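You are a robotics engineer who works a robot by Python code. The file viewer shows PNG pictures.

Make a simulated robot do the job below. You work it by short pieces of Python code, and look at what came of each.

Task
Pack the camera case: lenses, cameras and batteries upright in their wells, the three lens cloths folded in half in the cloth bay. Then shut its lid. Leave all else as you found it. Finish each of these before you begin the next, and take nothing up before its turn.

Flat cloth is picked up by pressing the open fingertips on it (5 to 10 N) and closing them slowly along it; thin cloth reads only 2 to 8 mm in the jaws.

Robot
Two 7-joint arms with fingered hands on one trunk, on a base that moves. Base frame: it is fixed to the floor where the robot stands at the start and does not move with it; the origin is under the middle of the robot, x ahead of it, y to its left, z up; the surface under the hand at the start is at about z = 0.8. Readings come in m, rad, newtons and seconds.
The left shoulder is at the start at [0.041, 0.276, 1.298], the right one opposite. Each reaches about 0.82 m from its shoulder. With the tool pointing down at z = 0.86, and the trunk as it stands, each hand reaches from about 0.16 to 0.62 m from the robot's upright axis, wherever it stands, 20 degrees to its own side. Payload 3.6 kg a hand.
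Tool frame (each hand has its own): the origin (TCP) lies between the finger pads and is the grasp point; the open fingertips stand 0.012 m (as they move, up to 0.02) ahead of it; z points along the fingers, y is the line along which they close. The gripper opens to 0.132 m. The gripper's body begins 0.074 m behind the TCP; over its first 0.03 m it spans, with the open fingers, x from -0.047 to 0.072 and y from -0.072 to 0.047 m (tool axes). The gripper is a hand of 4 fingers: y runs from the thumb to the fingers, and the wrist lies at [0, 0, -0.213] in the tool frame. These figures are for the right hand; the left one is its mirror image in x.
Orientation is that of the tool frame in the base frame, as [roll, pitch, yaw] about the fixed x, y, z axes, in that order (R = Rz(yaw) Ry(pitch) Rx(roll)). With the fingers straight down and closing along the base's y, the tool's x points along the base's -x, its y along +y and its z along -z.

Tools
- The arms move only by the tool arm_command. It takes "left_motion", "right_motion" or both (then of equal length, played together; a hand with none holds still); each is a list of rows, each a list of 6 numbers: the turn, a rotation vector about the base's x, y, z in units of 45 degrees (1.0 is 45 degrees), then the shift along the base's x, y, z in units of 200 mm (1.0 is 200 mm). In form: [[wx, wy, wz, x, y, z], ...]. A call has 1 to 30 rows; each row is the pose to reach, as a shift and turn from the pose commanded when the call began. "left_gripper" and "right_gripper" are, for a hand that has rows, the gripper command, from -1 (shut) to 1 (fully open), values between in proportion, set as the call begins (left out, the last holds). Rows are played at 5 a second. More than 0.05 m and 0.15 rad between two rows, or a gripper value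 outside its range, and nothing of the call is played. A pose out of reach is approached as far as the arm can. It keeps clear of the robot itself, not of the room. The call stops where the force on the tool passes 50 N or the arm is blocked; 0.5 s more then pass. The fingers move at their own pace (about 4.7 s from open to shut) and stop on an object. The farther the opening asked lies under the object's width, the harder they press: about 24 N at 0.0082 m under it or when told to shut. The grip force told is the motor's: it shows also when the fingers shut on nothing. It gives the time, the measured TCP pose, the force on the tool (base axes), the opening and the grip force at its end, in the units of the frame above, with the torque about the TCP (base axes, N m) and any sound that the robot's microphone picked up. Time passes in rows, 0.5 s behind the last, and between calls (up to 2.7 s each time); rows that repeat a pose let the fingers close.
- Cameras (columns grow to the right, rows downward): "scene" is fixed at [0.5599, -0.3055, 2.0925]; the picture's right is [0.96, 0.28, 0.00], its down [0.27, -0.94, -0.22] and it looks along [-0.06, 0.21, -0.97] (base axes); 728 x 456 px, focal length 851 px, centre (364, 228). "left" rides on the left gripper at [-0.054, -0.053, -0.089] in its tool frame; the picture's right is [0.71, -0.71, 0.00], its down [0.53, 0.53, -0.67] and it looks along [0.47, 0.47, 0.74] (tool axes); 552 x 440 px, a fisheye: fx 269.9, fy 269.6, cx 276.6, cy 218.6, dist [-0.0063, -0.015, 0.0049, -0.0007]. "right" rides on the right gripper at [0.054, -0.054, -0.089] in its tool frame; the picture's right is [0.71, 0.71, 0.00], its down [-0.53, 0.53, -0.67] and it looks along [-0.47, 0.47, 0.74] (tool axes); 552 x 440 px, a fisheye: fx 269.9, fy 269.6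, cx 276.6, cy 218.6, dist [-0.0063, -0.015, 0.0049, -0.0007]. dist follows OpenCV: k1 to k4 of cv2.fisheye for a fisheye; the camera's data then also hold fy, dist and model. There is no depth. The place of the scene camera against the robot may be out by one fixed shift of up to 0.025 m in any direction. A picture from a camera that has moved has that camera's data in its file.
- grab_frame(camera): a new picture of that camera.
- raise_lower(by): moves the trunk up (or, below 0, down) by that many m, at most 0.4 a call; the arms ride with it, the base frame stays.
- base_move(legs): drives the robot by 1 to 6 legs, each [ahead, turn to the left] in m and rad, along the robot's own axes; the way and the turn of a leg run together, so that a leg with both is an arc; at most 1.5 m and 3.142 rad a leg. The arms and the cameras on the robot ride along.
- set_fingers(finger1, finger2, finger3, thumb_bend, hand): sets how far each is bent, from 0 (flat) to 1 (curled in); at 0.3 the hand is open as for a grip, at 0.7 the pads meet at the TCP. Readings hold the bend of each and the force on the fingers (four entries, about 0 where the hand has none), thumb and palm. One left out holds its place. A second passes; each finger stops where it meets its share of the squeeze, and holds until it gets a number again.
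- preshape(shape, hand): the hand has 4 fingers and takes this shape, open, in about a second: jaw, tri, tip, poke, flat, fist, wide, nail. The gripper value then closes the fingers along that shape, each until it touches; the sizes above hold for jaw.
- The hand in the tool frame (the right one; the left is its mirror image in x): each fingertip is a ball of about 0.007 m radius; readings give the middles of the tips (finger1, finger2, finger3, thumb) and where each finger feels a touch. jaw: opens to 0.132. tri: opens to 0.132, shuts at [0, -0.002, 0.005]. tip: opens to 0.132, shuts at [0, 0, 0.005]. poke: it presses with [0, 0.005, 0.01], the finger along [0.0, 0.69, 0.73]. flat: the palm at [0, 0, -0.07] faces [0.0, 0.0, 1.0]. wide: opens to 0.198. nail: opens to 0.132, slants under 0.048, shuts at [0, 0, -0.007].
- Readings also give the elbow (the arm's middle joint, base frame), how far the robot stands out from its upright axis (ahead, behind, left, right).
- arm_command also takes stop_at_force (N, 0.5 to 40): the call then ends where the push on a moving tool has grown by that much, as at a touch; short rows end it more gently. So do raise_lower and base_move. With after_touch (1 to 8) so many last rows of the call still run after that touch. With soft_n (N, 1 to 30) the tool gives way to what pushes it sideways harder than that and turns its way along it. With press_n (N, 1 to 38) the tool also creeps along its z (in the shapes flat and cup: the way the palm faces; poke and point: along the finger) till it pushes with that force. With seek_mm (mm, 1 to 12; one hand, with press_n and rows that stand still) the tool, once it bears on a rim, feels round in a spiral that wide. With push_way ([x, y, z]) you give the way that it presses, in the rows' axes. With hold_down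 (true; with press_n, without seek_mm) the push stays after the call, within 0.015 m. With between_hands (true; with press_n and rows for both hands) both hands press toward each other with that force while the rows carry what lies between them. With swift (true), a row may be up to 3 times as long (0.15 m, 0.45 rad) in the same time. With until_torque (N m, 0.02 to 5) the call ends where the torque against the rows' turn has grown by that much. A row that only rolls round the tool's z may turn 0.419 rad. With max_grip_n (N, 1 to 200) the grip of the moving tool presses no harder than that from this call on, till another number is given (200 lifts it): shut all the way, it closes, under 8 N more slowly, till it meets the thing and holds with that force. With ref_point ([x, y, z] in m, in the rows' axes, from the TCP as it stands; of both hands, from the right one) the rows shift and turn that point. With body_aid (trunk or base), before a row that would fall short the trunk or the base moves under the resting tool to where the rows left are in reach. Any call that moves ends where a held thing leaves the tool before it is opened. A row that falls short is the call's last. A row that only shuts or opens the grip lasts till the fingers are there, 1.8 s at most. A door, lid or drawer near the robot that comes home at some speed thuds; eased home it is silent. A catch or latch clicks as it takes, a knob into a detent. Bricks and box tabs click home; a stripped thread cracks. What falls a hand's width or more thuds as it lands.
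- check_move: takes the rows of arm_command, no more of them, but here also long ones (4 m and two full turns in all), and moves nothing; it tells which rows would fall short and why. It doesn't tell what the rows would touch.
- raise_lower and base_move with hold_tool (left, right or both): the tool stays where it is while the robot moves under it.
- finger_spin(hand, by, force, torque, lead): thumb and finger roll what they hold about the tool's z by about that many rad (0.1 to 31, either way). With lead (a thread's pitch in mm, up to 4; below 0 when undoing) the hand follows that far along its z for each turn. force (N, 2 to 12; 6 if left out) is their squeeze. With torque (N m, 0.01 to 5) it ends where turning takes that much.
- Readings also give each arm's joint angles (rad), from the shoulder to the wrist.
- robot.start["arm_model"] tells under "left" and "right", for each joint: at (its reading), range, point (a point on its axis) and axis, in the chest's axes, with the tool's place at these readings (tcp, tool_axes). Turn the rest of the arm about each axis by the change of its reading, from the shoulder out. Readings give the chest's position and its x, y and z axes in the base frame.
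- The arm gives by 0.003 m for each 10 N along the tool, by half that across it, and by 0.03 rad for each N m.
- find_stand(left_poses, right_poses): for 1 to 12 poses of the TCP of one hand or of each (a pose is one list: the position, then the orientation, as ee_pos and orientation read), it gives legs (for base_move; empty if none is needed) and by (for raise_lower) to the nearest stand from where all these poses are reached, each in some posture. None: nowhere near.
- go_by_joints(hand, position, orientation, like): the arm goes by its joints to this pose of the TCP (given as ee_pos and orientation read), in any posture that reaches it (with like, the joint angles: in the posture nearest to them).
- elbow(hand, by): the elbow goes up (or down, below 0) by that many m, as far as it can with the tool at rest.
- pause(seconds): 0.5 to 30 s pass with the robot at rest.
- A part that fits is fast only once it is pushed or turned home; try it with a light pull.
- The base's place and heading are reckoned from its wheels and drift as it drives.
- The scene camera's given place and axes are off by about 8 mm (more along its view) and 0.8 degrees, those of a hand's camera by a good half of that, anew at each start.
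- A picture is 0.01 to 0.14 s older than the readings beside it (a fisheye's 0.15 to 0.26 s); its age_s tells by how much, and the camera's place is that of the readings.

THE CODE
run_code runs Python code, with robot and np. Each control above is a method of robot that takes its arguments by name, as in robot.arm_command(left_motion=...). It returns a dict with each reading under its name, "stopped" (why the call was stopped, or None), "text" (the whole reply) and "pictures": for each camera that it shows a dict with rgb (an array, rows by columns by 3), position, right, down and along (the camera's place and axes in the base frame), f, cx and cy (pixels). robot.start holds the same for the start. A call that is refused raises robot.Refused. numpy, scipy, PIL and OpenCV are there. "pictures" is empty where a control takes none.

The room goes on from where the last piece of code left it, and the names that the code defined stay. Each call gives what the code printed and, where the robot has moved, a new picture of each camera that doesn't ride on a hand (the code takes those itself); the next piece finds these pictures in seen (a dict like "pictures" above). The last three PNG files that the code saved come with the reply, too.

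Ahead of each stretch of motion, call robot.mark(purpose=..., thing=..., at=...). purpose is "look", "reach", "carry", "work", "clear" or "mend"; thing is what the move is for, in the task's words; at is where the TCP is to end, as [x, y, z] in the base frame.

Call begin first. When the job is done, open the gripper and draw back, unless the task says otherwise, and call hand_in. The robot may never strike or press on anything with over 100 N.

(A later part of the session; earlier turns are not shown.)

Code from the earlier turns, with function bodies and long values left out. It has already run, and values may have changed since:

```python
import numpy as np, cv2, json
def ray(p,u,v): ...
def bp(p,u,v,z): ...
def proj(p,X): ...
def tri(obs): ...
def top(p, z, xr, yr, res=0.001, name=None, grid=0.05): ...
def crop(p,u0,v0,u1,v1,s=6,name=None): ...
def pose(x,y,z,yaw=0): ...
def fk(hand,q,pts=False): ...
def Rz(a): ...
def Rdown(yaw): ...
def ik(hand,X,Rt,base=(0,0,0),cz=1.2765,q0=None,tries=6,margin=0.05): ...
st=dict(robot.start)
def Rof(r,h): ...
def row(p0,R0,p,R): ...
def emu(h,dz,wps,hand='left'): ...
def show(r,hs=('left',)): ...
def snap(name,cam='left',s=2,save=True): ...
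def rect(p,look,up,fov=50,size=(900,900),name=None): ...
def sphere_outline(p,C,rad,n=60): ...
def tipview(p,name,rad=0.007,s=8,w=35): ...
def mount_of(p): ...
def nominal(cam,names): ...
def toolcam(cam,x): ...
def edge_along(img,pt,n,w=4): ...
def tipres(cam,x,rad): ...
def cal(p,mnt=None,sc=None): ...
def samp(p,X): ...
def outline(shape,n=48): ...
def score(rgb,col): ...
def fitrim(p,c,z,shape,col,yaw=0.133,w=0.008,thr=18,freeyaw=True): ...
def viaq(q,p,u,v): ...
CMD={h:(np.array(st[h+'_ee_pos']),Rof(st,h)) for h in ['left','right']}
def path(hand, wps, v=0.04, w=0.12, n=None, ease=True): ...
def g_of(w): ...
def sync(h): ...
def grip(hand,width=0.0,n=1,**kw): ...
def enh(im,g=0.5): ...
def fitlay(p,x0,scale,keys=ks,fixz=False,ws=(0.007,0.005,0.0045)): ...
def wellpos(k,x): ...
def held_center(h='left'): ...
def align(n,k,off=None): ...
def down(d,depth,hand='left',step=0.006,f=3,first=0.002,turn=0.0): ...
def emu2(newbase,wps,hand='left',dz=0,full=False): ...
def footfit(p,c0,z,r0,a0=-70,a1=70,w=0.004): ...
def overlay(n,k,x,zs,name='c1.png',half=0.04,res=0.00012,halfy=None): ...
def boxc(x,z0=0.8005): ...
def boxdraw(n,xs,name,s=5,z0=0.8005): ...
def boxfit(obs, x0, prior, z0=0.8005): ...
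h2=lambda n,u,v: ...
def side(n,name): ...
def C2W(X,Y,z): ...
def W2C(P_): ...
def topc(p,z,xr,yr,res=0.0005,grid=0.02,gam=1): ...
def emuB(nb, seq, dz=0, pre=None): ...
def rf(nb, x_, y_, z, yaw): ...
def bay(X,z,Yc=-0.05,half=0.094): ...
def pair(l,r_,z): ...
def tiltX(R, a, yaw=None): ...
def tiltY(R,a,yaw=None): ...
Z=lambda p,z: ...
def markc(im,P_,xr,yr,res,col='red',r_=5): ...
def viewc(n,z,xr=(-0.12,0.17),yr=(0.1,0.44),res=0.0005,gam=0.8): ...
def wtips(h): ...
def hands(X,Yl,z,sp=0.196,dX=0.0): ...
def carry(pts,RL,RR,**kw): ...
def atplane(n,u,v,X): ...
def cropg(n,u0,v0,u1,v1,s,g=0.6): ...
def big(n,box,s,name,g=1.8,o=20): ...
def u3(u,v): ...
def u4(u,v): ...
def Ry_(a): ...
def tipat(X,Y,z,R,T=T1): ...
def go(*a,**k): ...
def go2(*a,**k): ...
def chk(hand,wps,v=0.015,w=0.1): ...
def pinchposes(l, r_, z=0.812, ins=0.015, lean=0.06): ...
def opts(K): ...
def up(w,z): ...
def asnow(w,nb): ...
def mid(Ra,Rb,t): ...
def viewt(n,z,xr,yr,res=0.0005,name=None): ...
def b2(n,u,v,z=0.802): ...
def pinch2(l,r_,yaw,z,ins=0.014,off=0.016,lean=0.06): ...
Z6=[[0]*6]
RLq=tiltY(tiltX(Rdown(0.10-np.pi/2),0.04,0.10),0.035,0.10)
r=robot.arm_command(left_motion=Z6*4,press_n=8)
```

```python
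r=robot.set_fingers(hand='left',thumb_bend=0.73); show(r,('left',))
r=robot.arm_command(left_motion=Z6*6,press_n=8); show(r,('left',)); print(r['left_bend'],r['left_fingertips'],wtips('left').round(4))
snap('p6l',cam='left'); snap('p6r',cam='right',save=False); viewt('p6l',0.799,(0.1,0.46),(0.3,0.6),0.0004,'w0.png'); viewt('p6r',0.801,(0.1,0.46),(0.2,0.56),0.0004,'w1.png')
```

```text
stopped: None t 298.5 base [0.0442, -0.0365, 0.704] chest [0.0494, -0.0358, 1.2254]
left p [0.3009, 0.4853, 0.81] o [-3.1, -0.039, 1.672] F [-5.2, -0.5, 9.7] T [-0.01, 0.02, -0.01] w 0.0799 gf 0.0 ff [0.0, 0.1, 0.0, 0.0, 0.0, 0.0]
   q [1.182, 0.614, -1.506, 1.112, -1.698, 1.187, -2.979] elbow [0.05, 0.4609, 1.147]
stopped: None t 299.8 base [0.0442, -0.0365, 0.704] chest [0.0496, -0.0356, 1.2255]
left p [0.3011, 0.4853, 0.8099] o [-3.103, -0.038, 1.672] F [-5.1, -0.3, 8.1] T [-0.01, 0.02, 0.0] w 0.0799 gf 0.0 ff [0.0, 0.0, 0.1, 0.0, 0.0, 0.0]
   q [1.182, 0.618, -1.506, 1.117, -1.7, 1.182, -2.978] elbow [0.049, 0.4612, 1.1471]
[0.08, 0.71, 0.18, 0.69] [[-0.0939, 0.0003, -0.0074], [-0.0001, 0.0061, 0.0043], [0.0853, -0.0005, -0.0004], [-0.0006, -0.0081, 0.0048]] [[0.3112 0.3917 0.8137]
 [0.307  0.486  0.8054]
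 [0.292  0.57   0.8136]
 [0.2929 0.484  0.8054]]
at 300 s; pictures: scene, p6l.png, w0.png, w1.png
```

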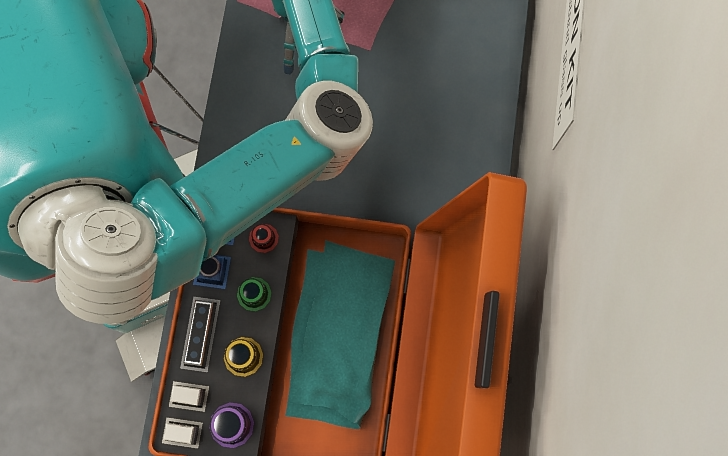

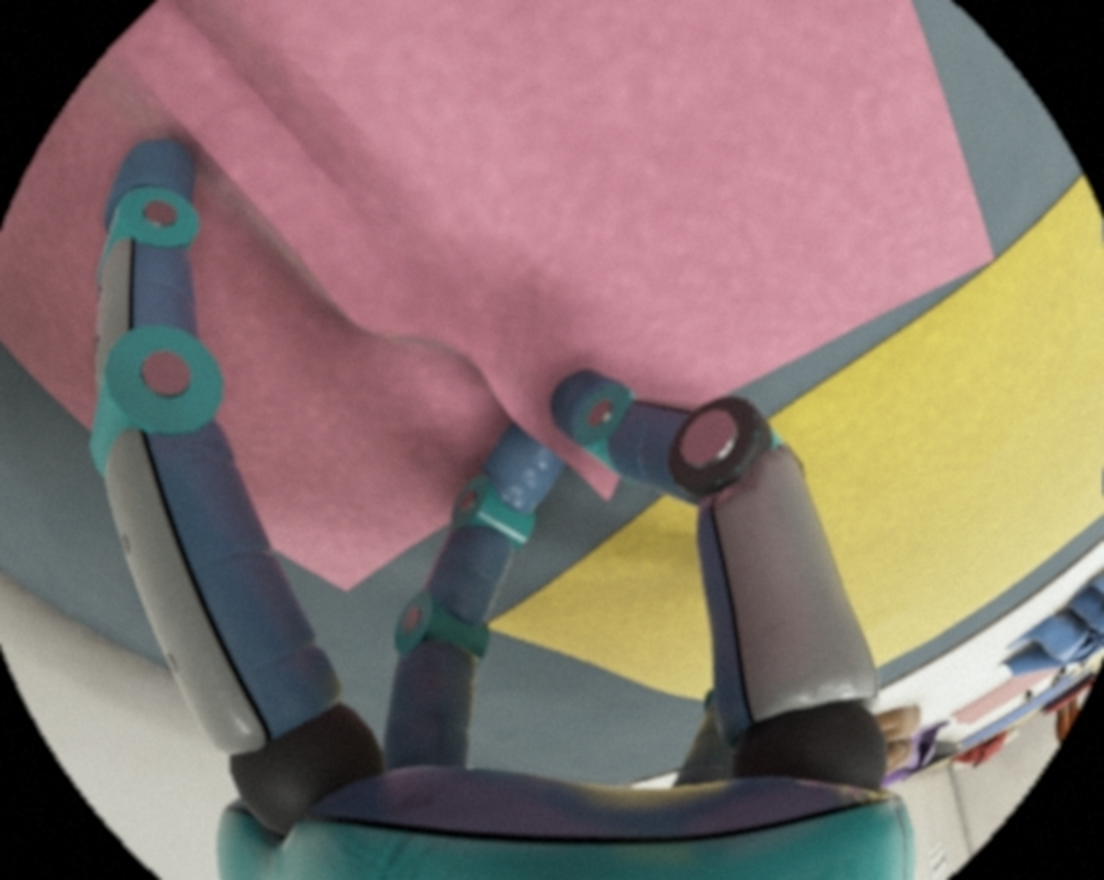

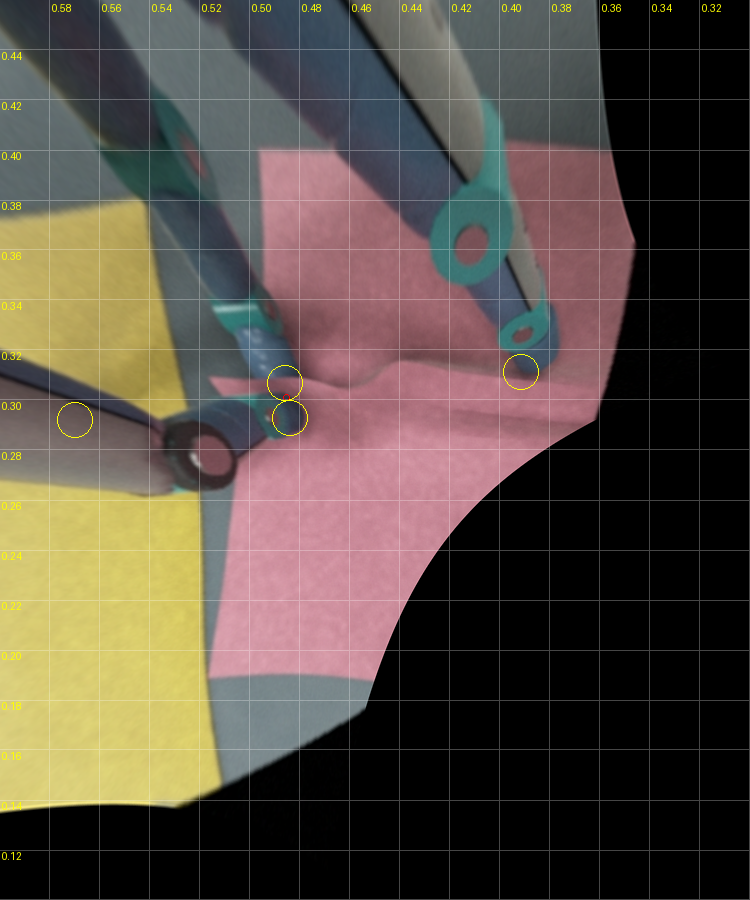

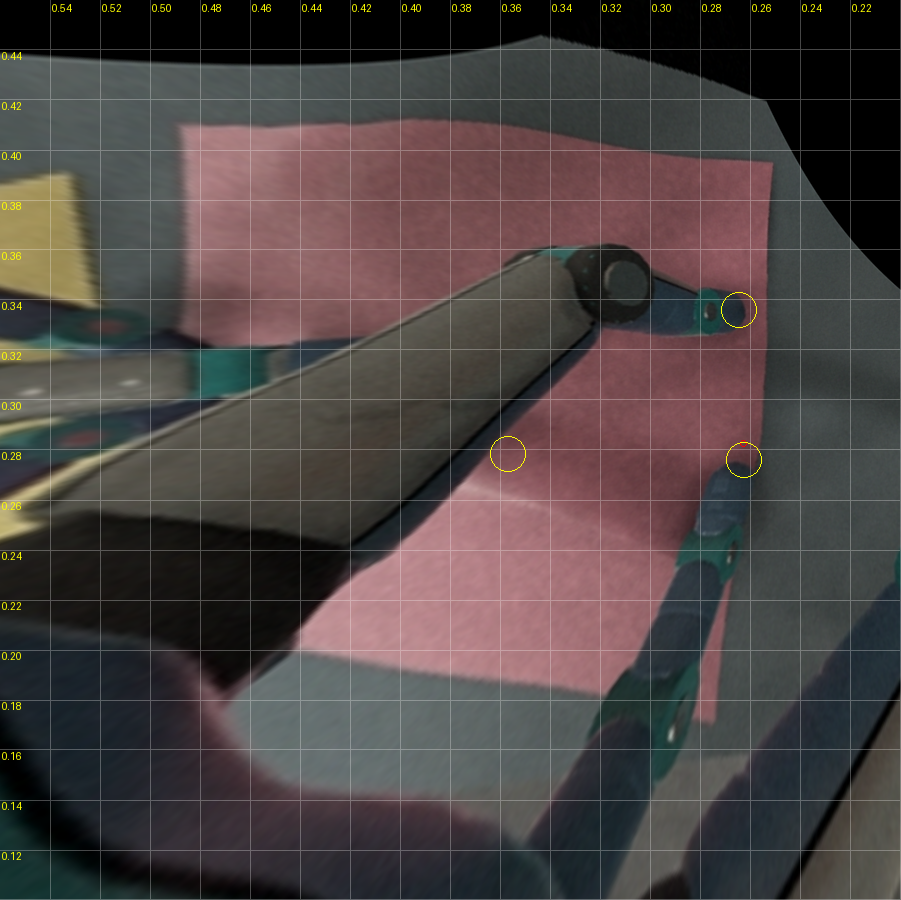

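```python
r=robot.set_fingers(hand='left',finger2=0.73)
r=robot.set_fingers(hand='right',thumb_bend=0.49); show(r,('left','right'))
sync('right')
RRq=tiltY(tiltX(Rdown(-0.04+np.pi/2),0.0,-0.04),-0.02,-0.04)
W=[(np.array([0.276,0.269,0.836]),RRq),(np.array([0.266,0.272,0.836]),RRq),(np.array([0.265,0.272,0.817]),RRq)]
print(chk('right',W+[(np.array([0.265,0.272,0.806]),RRq)]))
```

```text
stopped: None t 302.2 base [0.0442, -0.0365, 0.704] chest [0.0496, -0.0356, 1.2255]
left p [0.3009, 0.4853, 0.8095] o [-3.102, -0.038, 1.672] F [-5.2, -0.4, 7.7] T [-0.01, 0.06, 0.0] w 0.0799 gf 0.1 ff [0.0, 0.1, 0.0, 0.1, 0.0, 0.1]
   q [1.182, 0.616, -1.506, 1.115, -1.7, 1.183, -2.978] elbow [0.049, 0.4612, 1.1471]
right p [0.2833, 0.2629, 0.8198] o [-3.14, -0.022, -1.526] F [-0.7, 0.3, -0.2] T [-0.06, -0.1, 0.02] w 0.0795 gf 0.0 ff [0.0, 0.0, 0.0, 0.0, 0.0, 0.0]
   q [1.14, -0.016, -1.346, 1.173, -2.046, 1.445, 2.059] elbow [0.405, 0.011, 1.089]
ok
at 302 s; pictures: scene
```

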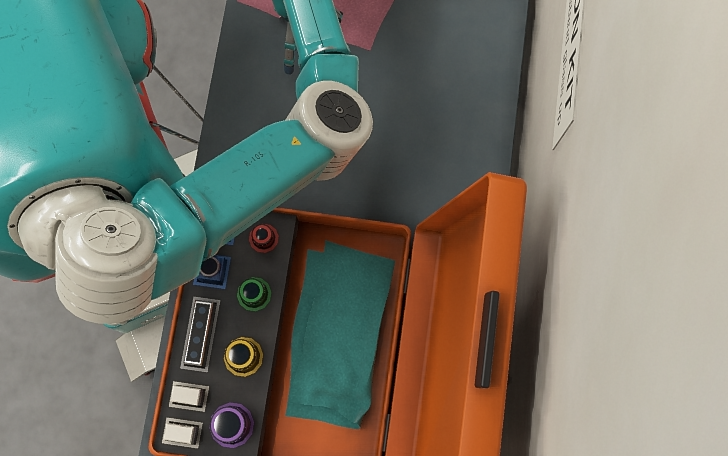

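```python
r=go('right',W,v=0.01,check=False)
r=robot.arm_command(right_motion=Z6*5,press_n=8); show(r,('right',)); print(wtips('right').round(4))
snap('p7r',cam='right',save=False); viewt('p7r',0.801,(0.1,0.46),(0.2,0.56),0.0004,'w0.png')
r=robot.set_fingers(hand='right',thumb_bend=0.59); show(r,('right',))
r=robot.arm_command(right_motion=Z6*3,press_n=8); show(r,('right',)); print(r['right_bend'],r['right_fingertips'],wtips('right').round(4))
snap('p8r',cam='right'); viewt('p8r',0.801,(0.1,0.46),(0.2,0.56),0.0004,'w1.png')
```

```text
stopped: None t 304.0 base [0.0442, -0.0365, 0.704] chest [0.0496, -0.0355, 1.2255]
right p [0.2646, 0.272, 0.817] o [-3.119, 0.0, -1.611] F [-0.6, 0.3, 0.1] T [-0.09, -0.06, 0.0] w 0.0795 gf 0.1 ff [0.0, 0.1, 0.1, 0.0, 0.0, 0.0]
   q [1.14, -0.073, -1.354, 1.14, -2.084, 1.436, 2.176] elbow [0.389, 0.019, 1.0869]
stopped: None t 305.3 base [0.0442, -0.0365, 0.704] chest [0.0493, -0.0359, 1.2256]
right p [0.2642, 0.2725, 0.8102] o [-3.121, 0.002, -1.611] F [-1.5, 0.0, 7.4] T [-0.05, 0.0, -0.01] w 0.0799 gf 0.1 ff [0.1, 0.1, 0.0, 0.0, 0.0, 0.0]
   q [1.131, -0.082, -1.361, 1.117, -2.089, 1.419, 2.164] elbow [0.3861, 0.0191, 1.085]
[[0.2614 0.1881 0.811 ]
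 [0.26   0.273  0.8063]
 [0.2678 0.3665 0.8181]
 [0.3061 0.2702 0.8059]]
stopped: None t 306.2 base [0.0442, -0.0365, 0.704] chest [0.0497, -0.036, 1.2255]
right p [0.2684, 0.2726, 0.8111] o [-3.105, 0.002, -1.613] F [3.9, -0.2, 10.4] T [-0.06, -0.35, 0.01] w 0.0759 gf 0.1 ff [0.1, 0.1, 0.1, 0.0, 0.0, 0.0]
   q [1.136, -0.08, -1.365, 1.117, -2.096, 1.426, 2.169] elbow [0.3867, 0.019, 1.0859]
stopped: None t 307.0 base [0.0442, -0.0365, 0.704] chest [0.0498, -0.0358, 1.2255]
right p [0.2681, 0.2726, 0.8112] o [-3.105, 0.002, -1.613] F [3.8, 0.4, 8.1] T [-0.06, -0.34, 0.02] w 0.0752 gf 0.1 ff [0.0, 0.0, 0.0, 0.0, 0.0, 0.0]
   q [1.136, -0.08, -1.365, 1.119, -2.096, 1.426, 2.171] elbow [0.3867, 0.019, 1.0859]
[0.18, 0.71, 0.08, 0.57] [[0.0844, -0.0006, -0.001], [-0.0007, 0.0047, 0.0049], [-0.0941, 0.0, -0.0077], [-0.0001, -0.0312, 0.0069]] [[0.2651 0.1882 0.8121]
 [0.2636 0.2735 0.8061]
 [0.2718 0.3666 0.8191]
 [0.2995 0.2714 0.8054]]
at 307 s; pictures: scene, w0.png, p8r.png, w1.png
```

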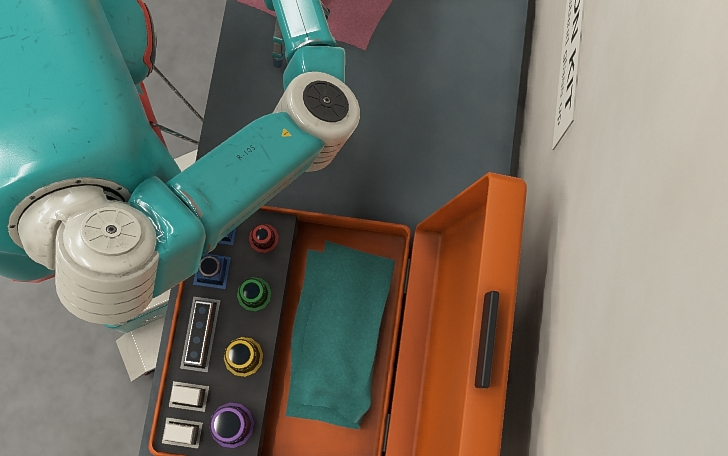

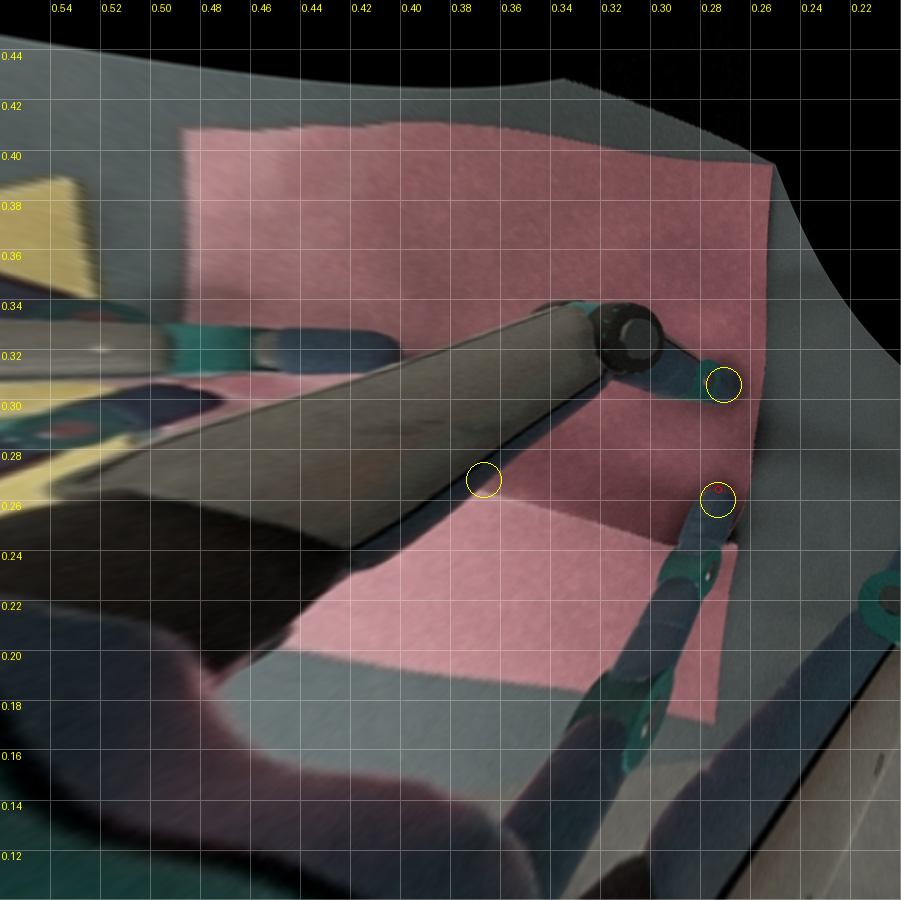

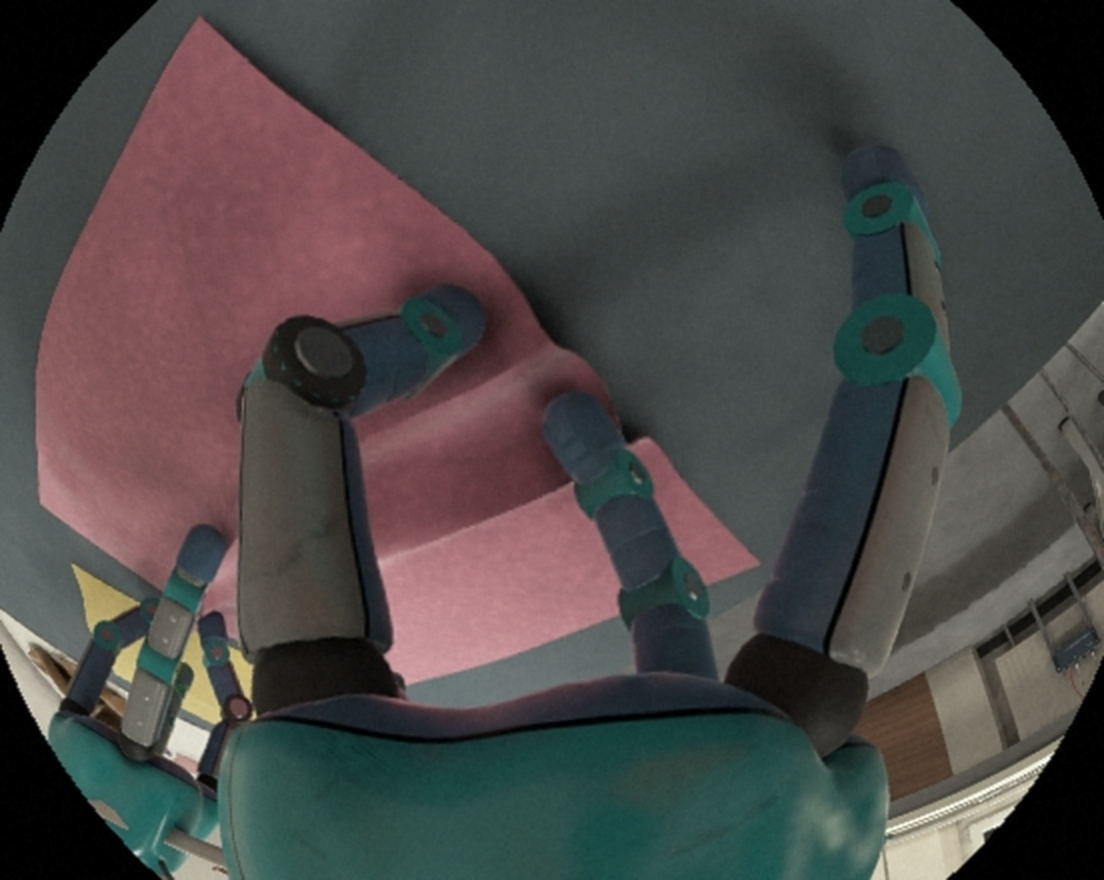

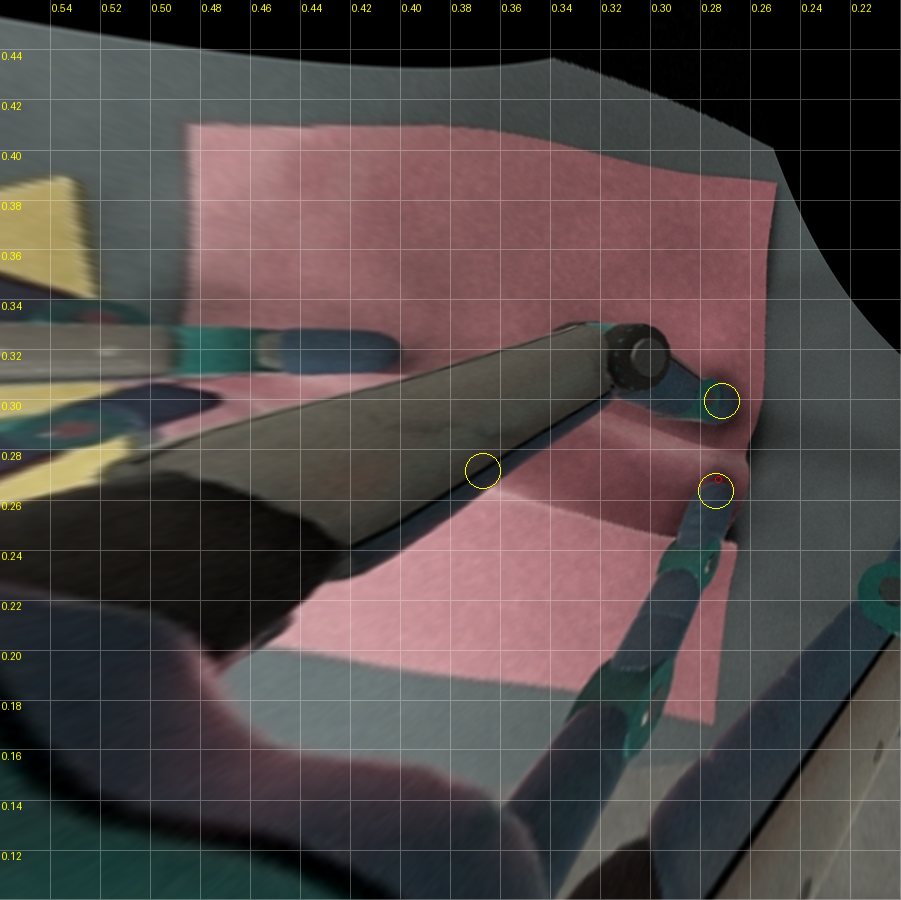

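```python
rv=-0.018*np.array([0.04,1,0])/(np.pi/4)
r=robot.arm_command(right_motion=[list(rv)+[0,0,0]]*3,press_n=7); show(r,('right',))
r=robot.set_fingers(hand='right',thumb_bend=0.73); show(r,('right',))
r=robot.arm_command(right_motion=Z6*6,press_n=7); show(r,('right',)); print(r['right_bend'],r['right_fingertips'],wtips('right').round(4))
snap('p9r',cam='right'); viewt('p9r',0.801,(0.1,0.46),(0.2,0.56),0.0004,'w1.png')
```

```text
stopped: None t 307.9 base [0.0442, -0.0365, 0.704] chest [0.0497, -0.0358, 1.2255]
right p [0.2669, 0.2721, 0.8106] o [-3.098, 0.004, -1.613] F [2.3, -0.2, 8.6] T [-0.07, -0.22, -0.03] w 0.0742 gf 0.0 ff [0.0, 0.0, 0.0, 0.0, 0.0, 0.0]
   q [1.136, -0.084, -1.37, 1.119, -2.101, 1.428, 2.178] elbow [0.386, 0.0201, 1.086]
stopped: None t 308.9 base [0.0442, -0.0365, 0.704] chest [0.05, -0.036, 1.2253]
right p [0.2689, 0.2728, 0.8113] o [-3.092, 0.004, -1.613] F [5.5, 0.1, 10.4] T [-0.03, -0.24, 0.0] w 0.0706 gf 0.2 ff [0.0, 0.1, 0.0, 0.0, 0.0, 0.0]
   q [1.138, -0.084, -1.37, 1.119, -2.105, 1.429, 2.18] elbow [0.386, 0.02, 1.0871]
stopped: None t 310.6 base [0.0442, -0.0365, 0.704] chest [0.0498, -0.0357, 1.2253]
right p [0.2673, 0.2723, 0.8114] o [-3.101, 0.004, -1.613] F [2.7, 0.8, 5.7] T [-0.07, -0.09, 0.01] w 0.0703 gf 0.1 ff [0.0, 0.0, 0.0, 0.1, 0.1, 0.0]
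   q [1.136, -0.082, -1.368, 1.124, -2.1, 1.428, 2.178] elbow [0.386, 0.0199, 1.0862]
[0.18, 0.7, 0.08, 0.7] [[0.0844, -0.0006, -0.001], [0.0002, 0.0063, 0.0045], [-0.0941, 0.0, -0.0077], [0.0002, -0.0084, 0.0066]] [[0.2643 0.1879 0.8121]
 [0.2612 0.2724 0.8066]
 [0.271  0.3663 0.8195]
 [0.2759 0.2718 0.8051]]
at 311 s; pictures: scene, p9r.png, w1.png
```

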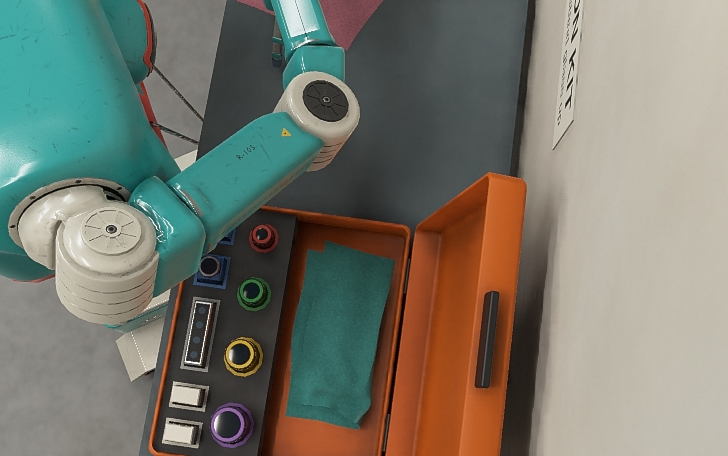

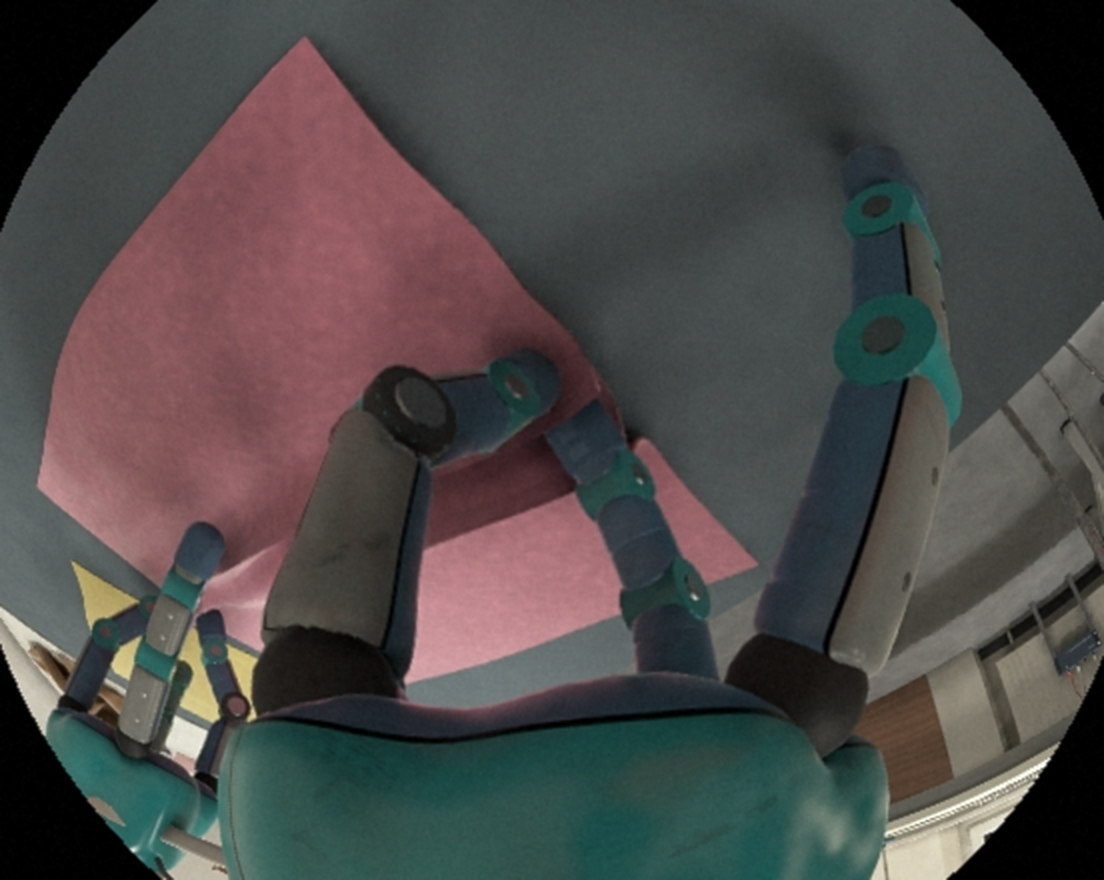

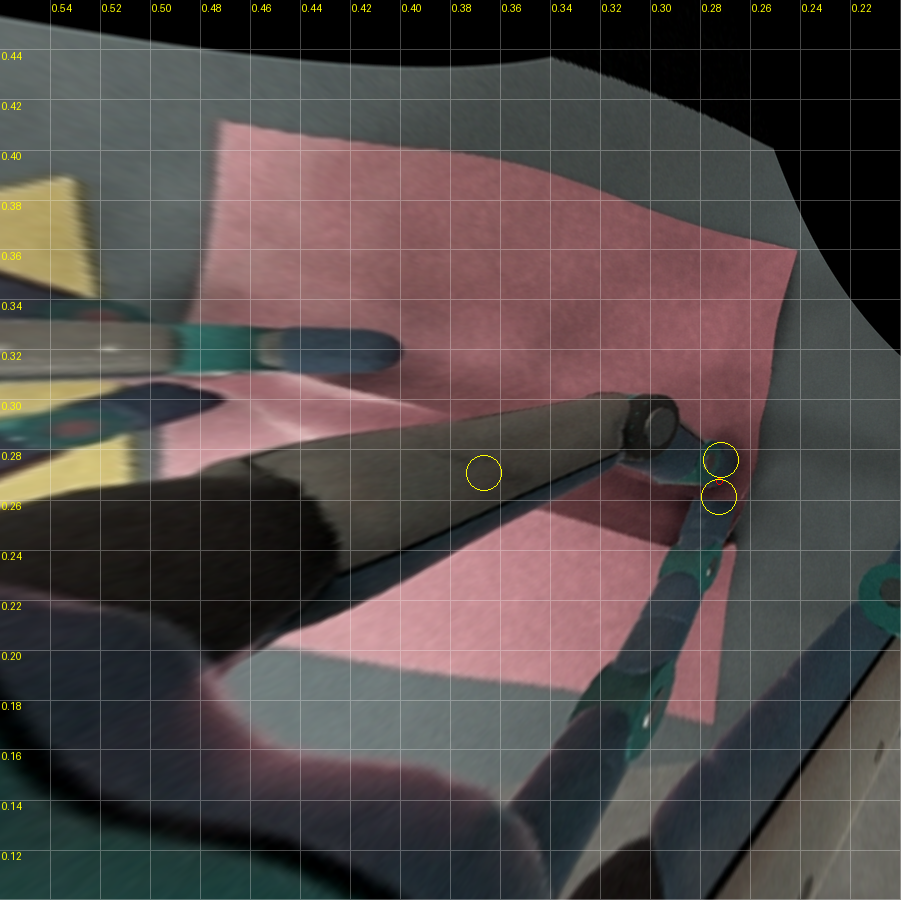

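```python
r=robot.set_fingers(hand='right',finger2=0.73); show(r,('left','right'))
sync('left'); sync('right')
robot.mark(purpose='carry',thing='pink lens cloth',at=[float(v) for v in C2W(0.165,0.062,0.85)])
RLc,RRc=tiltX(Rdown(0.10-np.pi/2),0.02,0.1),Rdown(0.05+np.pi/2)
pL,pR=CMD['left'][0].copy(),CMD['right'][0].copy()
WL=[(pL+[0.002,0,0.03],CMD['left'][1]),(np.array([0.296,0.486,0.90]),RLc),(np.array([0.285,0.480,1.02]),RLc)]
WR=[(pR+[-0.001,0,0.03],CMD['right'][1]),(np.array([0.283,0.269,0.90]),RRc),(np.array([0.298,0.262,1.02]),RRc)]
r=go2(WL,WR,v=0.016,hold=3)
snap('p10l',cam='left'); snap('p10r',cam='right')
```

```text
stopped: None t 311.5 base [0.0442, -0.0365, 0.704] chest [0.0498, -0.0357, 1.2253]
left p [0.3012, 0.4852, 0.8095] o [-3.102, -0.04, 1.672] F [-4.7, -0.2, 7.2] T [-0.01, 0.04, 0.0] w 0.0799 gf 0.0 ff [0.0, 0.0, 0.0, 0.0, 0.1, 0.0]
   q [1.182, 0.616, -1.506, 1.115, -1.7, 1.182, -2.978] elbow [0.049, 0.4612, 1.1471]
right p [0.2676, 0.2722, 0.8112] o [-3.1, 0.004, -1.613] F [2.9, 0.8, 5.5] T [-0.07, -0.09, 0.0] w 0.0703 gf 0.0 ff [0.0, 0.1, 0.0, 0.1, 0.0, 0.1]
   q [1.136, -0.082, -1.368, 1.122, -2.1, 1.428, 2.178] elbow [0.386, 0.019, 1.0861]
stopped: None t 315.8 base [0.0442, -0.0365, 0.704] chest [0.0506, -0.0348, 1.2254]
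left p [0.2862, 0.4801, 1.0164] o [3.14, -0.018, 1.667] F [-0.2, 0.0, -0.2] T [-0.02, -0.04, 0.0] w 0.0799 gf 0.1 ff [0.0, 0.0, 0.0, 0.1, 0.0, 0.0]
   q [1.442, 0.935, -1.361, 1.536, -1.515, 1.463, -2.861] elbow [-0.0019, 0.4991, 1.2609]
right p [0.2961, 0.2621, 1.0174] o [3.137, -0.003, -1.52] F [-0.3, 0.7, -0.3] T [-0.11, -0.05, 0.01] w 0.07 gf 0.0 ff [0.1, 0.1, 0.0, 0.0, 0.0, 0.1]
   q [1.443, 0.155, -1.117, 1.468, -1.758, 1.723, 2.196] elbow [0.452, 0.021, 1.1941]
left tips [[-0.0939, 0.0003, -0.0074], [-0.0004, 0.0066, 0.0039], [0.0853, -0.0005, -0.0004], [-0.0001, -0.0076, 0.0046]] [0.08, 0.71, 0.18, 0.69]
right tips [[0.0844, -0.0006, -0.001], [0.0001, 0.0069, 0.0052], [-0.0941, 0.0, -0.0077], [-0.0005, -0.0058, 0.0047]] [0.18, 0.7, 0.08, 0.71]
at 317 s; pictures: scene, p10l.png, p10r.png
```

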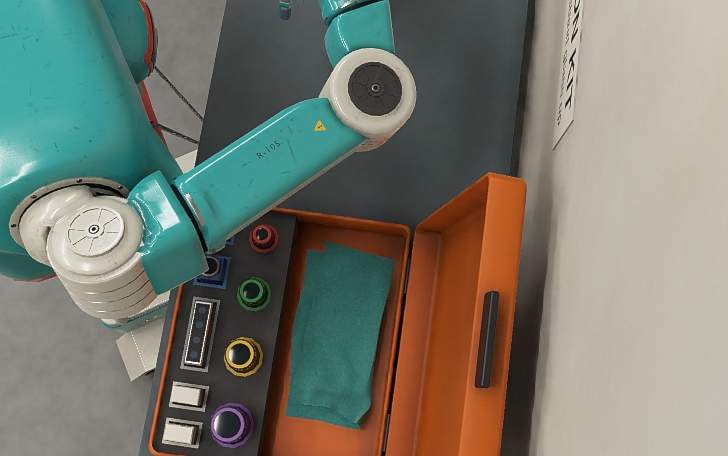

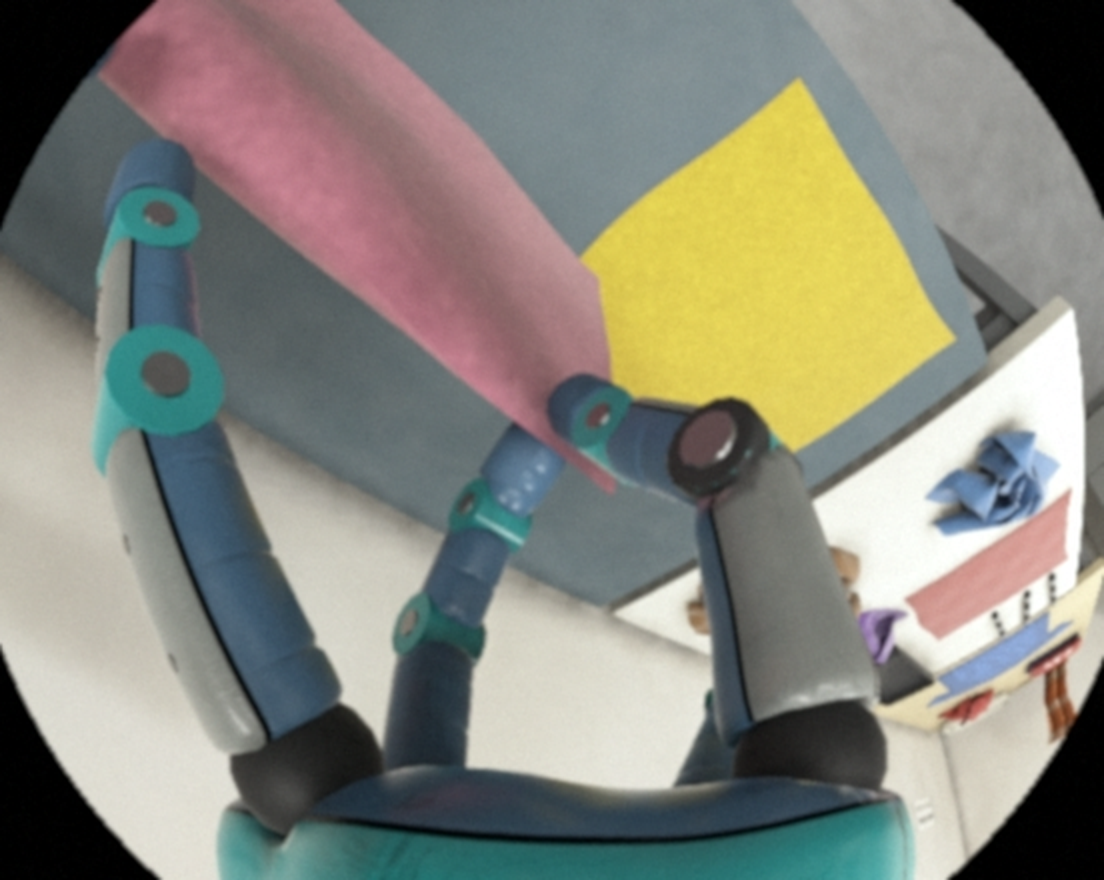

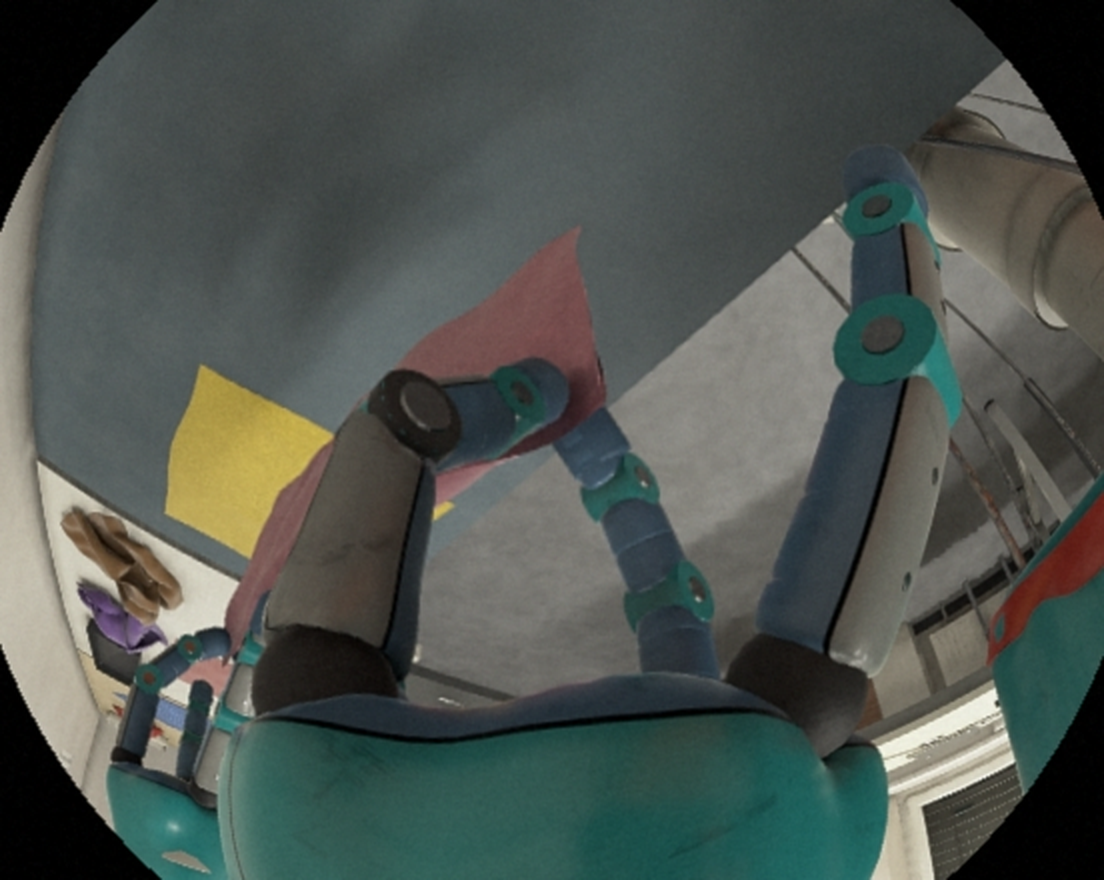

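```python
robot.set_fingers(hand='left',finger3=0.54)
robot.set_fingers(hand='right',finger1=0.54)
r=robot.base_move(legs=[[0,-0.81]]); show(r,('left','right')); sync('left'); sync('right')
print(r['left_bend'],r['right_bend'])
snap('p11s',cam='scene'); snap('p11l',cam='left'); snap('p11r',cam='right')
```

```text
stopped: None t 325.2 base [0.049, 0.0017, -0.095] chest [0.0502, 0.003, 1.2252]
left p [0.5835, 0.1911, 1.0174] o [3.14, -0.017, 0.866] F [-0.2, 0.1, -0.1] T [-0.04, -0.01, -0.01] w 0.0799 gf 0.0 ff [0.0, 0.0, 0.1, 0.0, 0.1, 0.0]
   q [1.443, 0.934, -1.361, 1.539, -1.515, 1.464, -2.857] elbow [0.3979, 0.411, 1.262]
right p [0.4334, 0.0314, 1.0178] o [3.137, -0.004, -2.321] F [-0.2, 0.8, -0.1] T [-0.1, -0.03, 0.02] w 0.0188 gf 0.1 ff [0.0, 0.0, 0.0, 0.0, 0.1, 0.0]
   q [1.442, 0.161, -1.117, 1.478, -1.758, 1.724, 2.201] elbow [0.371, -0.2488, 1.1939]
[0.08, 0.71, 0.54, 0.69] [0.54, 0.69, 0.08, 0.71]
at 326 s; pictures: scene, p11s.png, p11l.png, p11r.png
```

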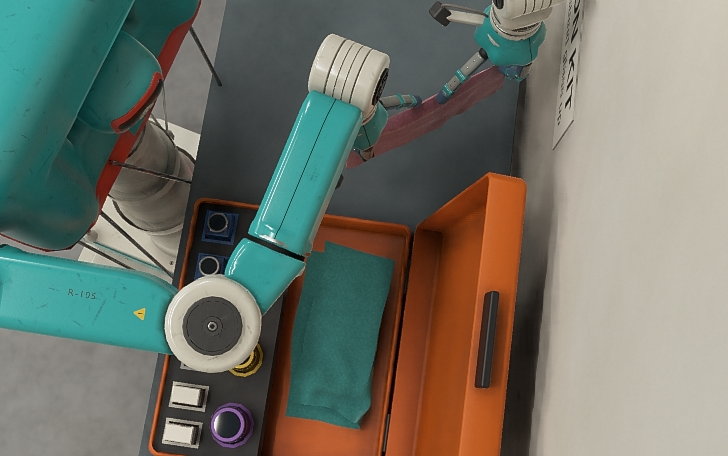

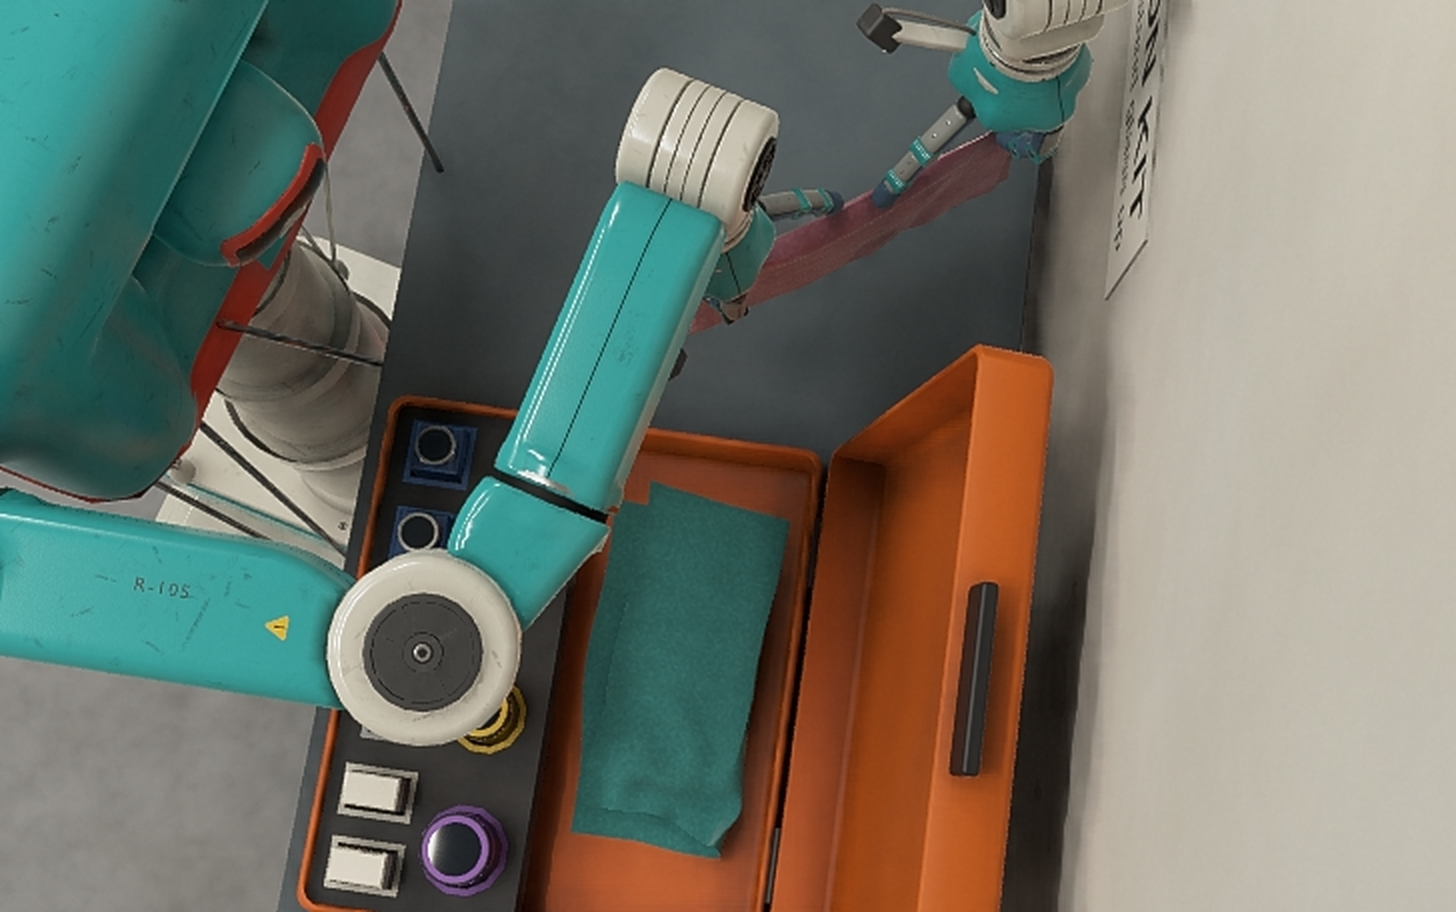

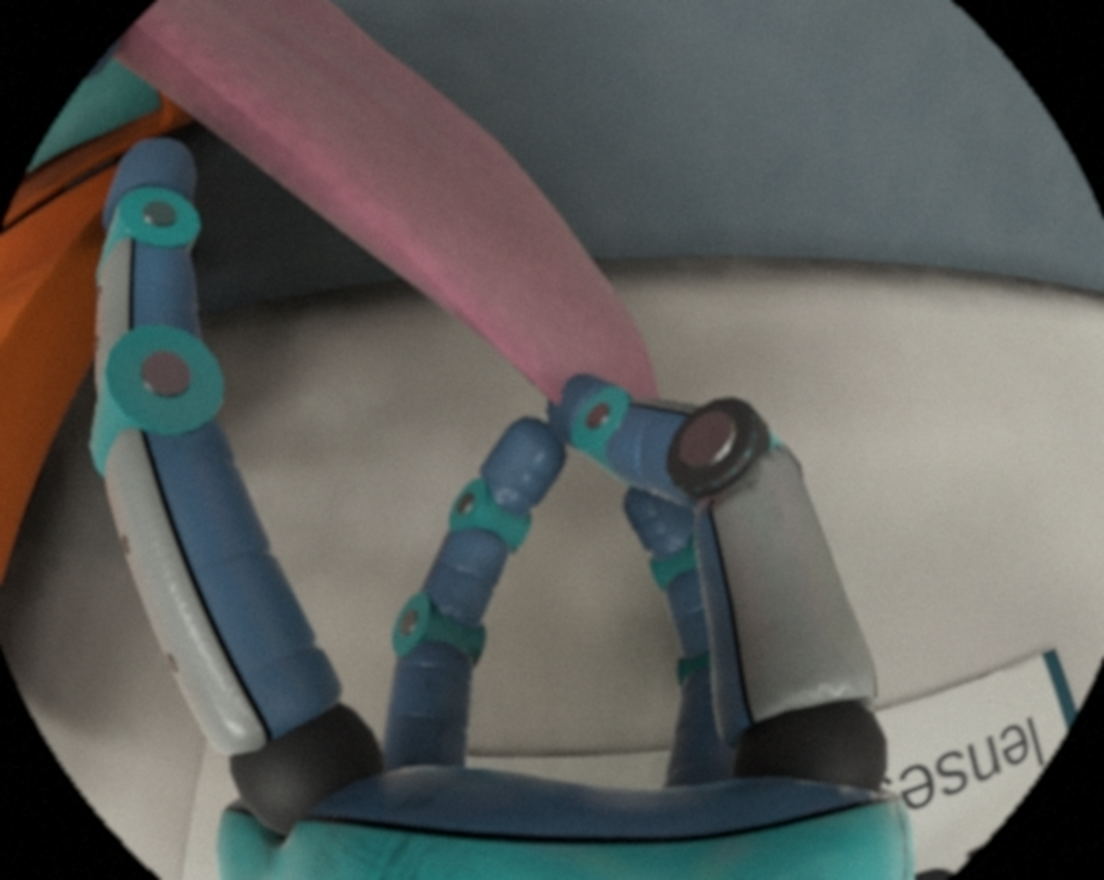

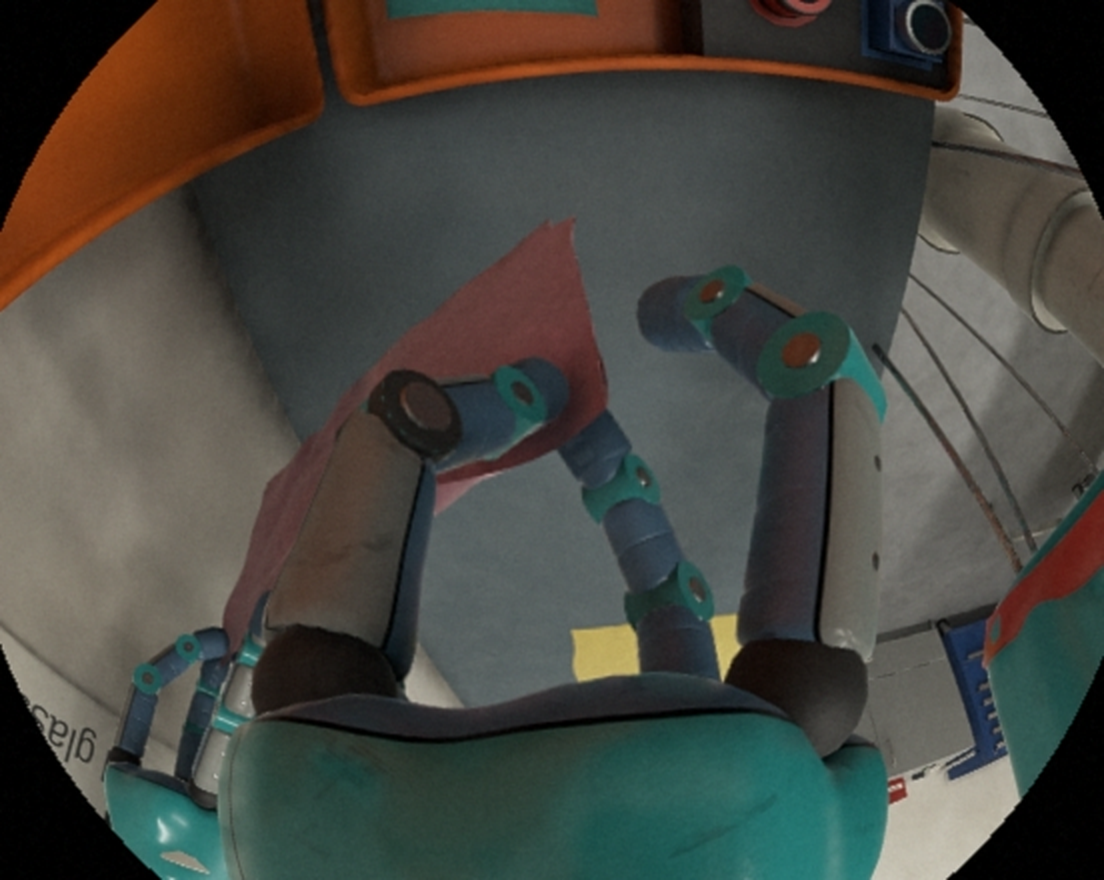

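```python
snap('p12s',cam='scene'); snap('p12l',cam='left'); snap('p12r',cam='right')
print(st['left_fingertips'],st['right_fingertips'],st['left_finger forces'])
```

```text
[[-0.0939, 0.0003, -0.0074], [-0.0006, 0.0075, 0.0042], [0.0328, 0.0008, 0.0047], [-0.0001, -0.0076, 0.0046]] [[0.0332, -0.0005, 0.0056], [0.0, 0.0078, 0.0047], [-0.0941, 0.0, -0.0077], [-0.0001, -0.0053, 0.0038]] [0.0, 0.0, 0.1, 0.0, 0.1, 0.0]
at 330 s; pictures: p12s.png, p12l.png, p12r.png
```

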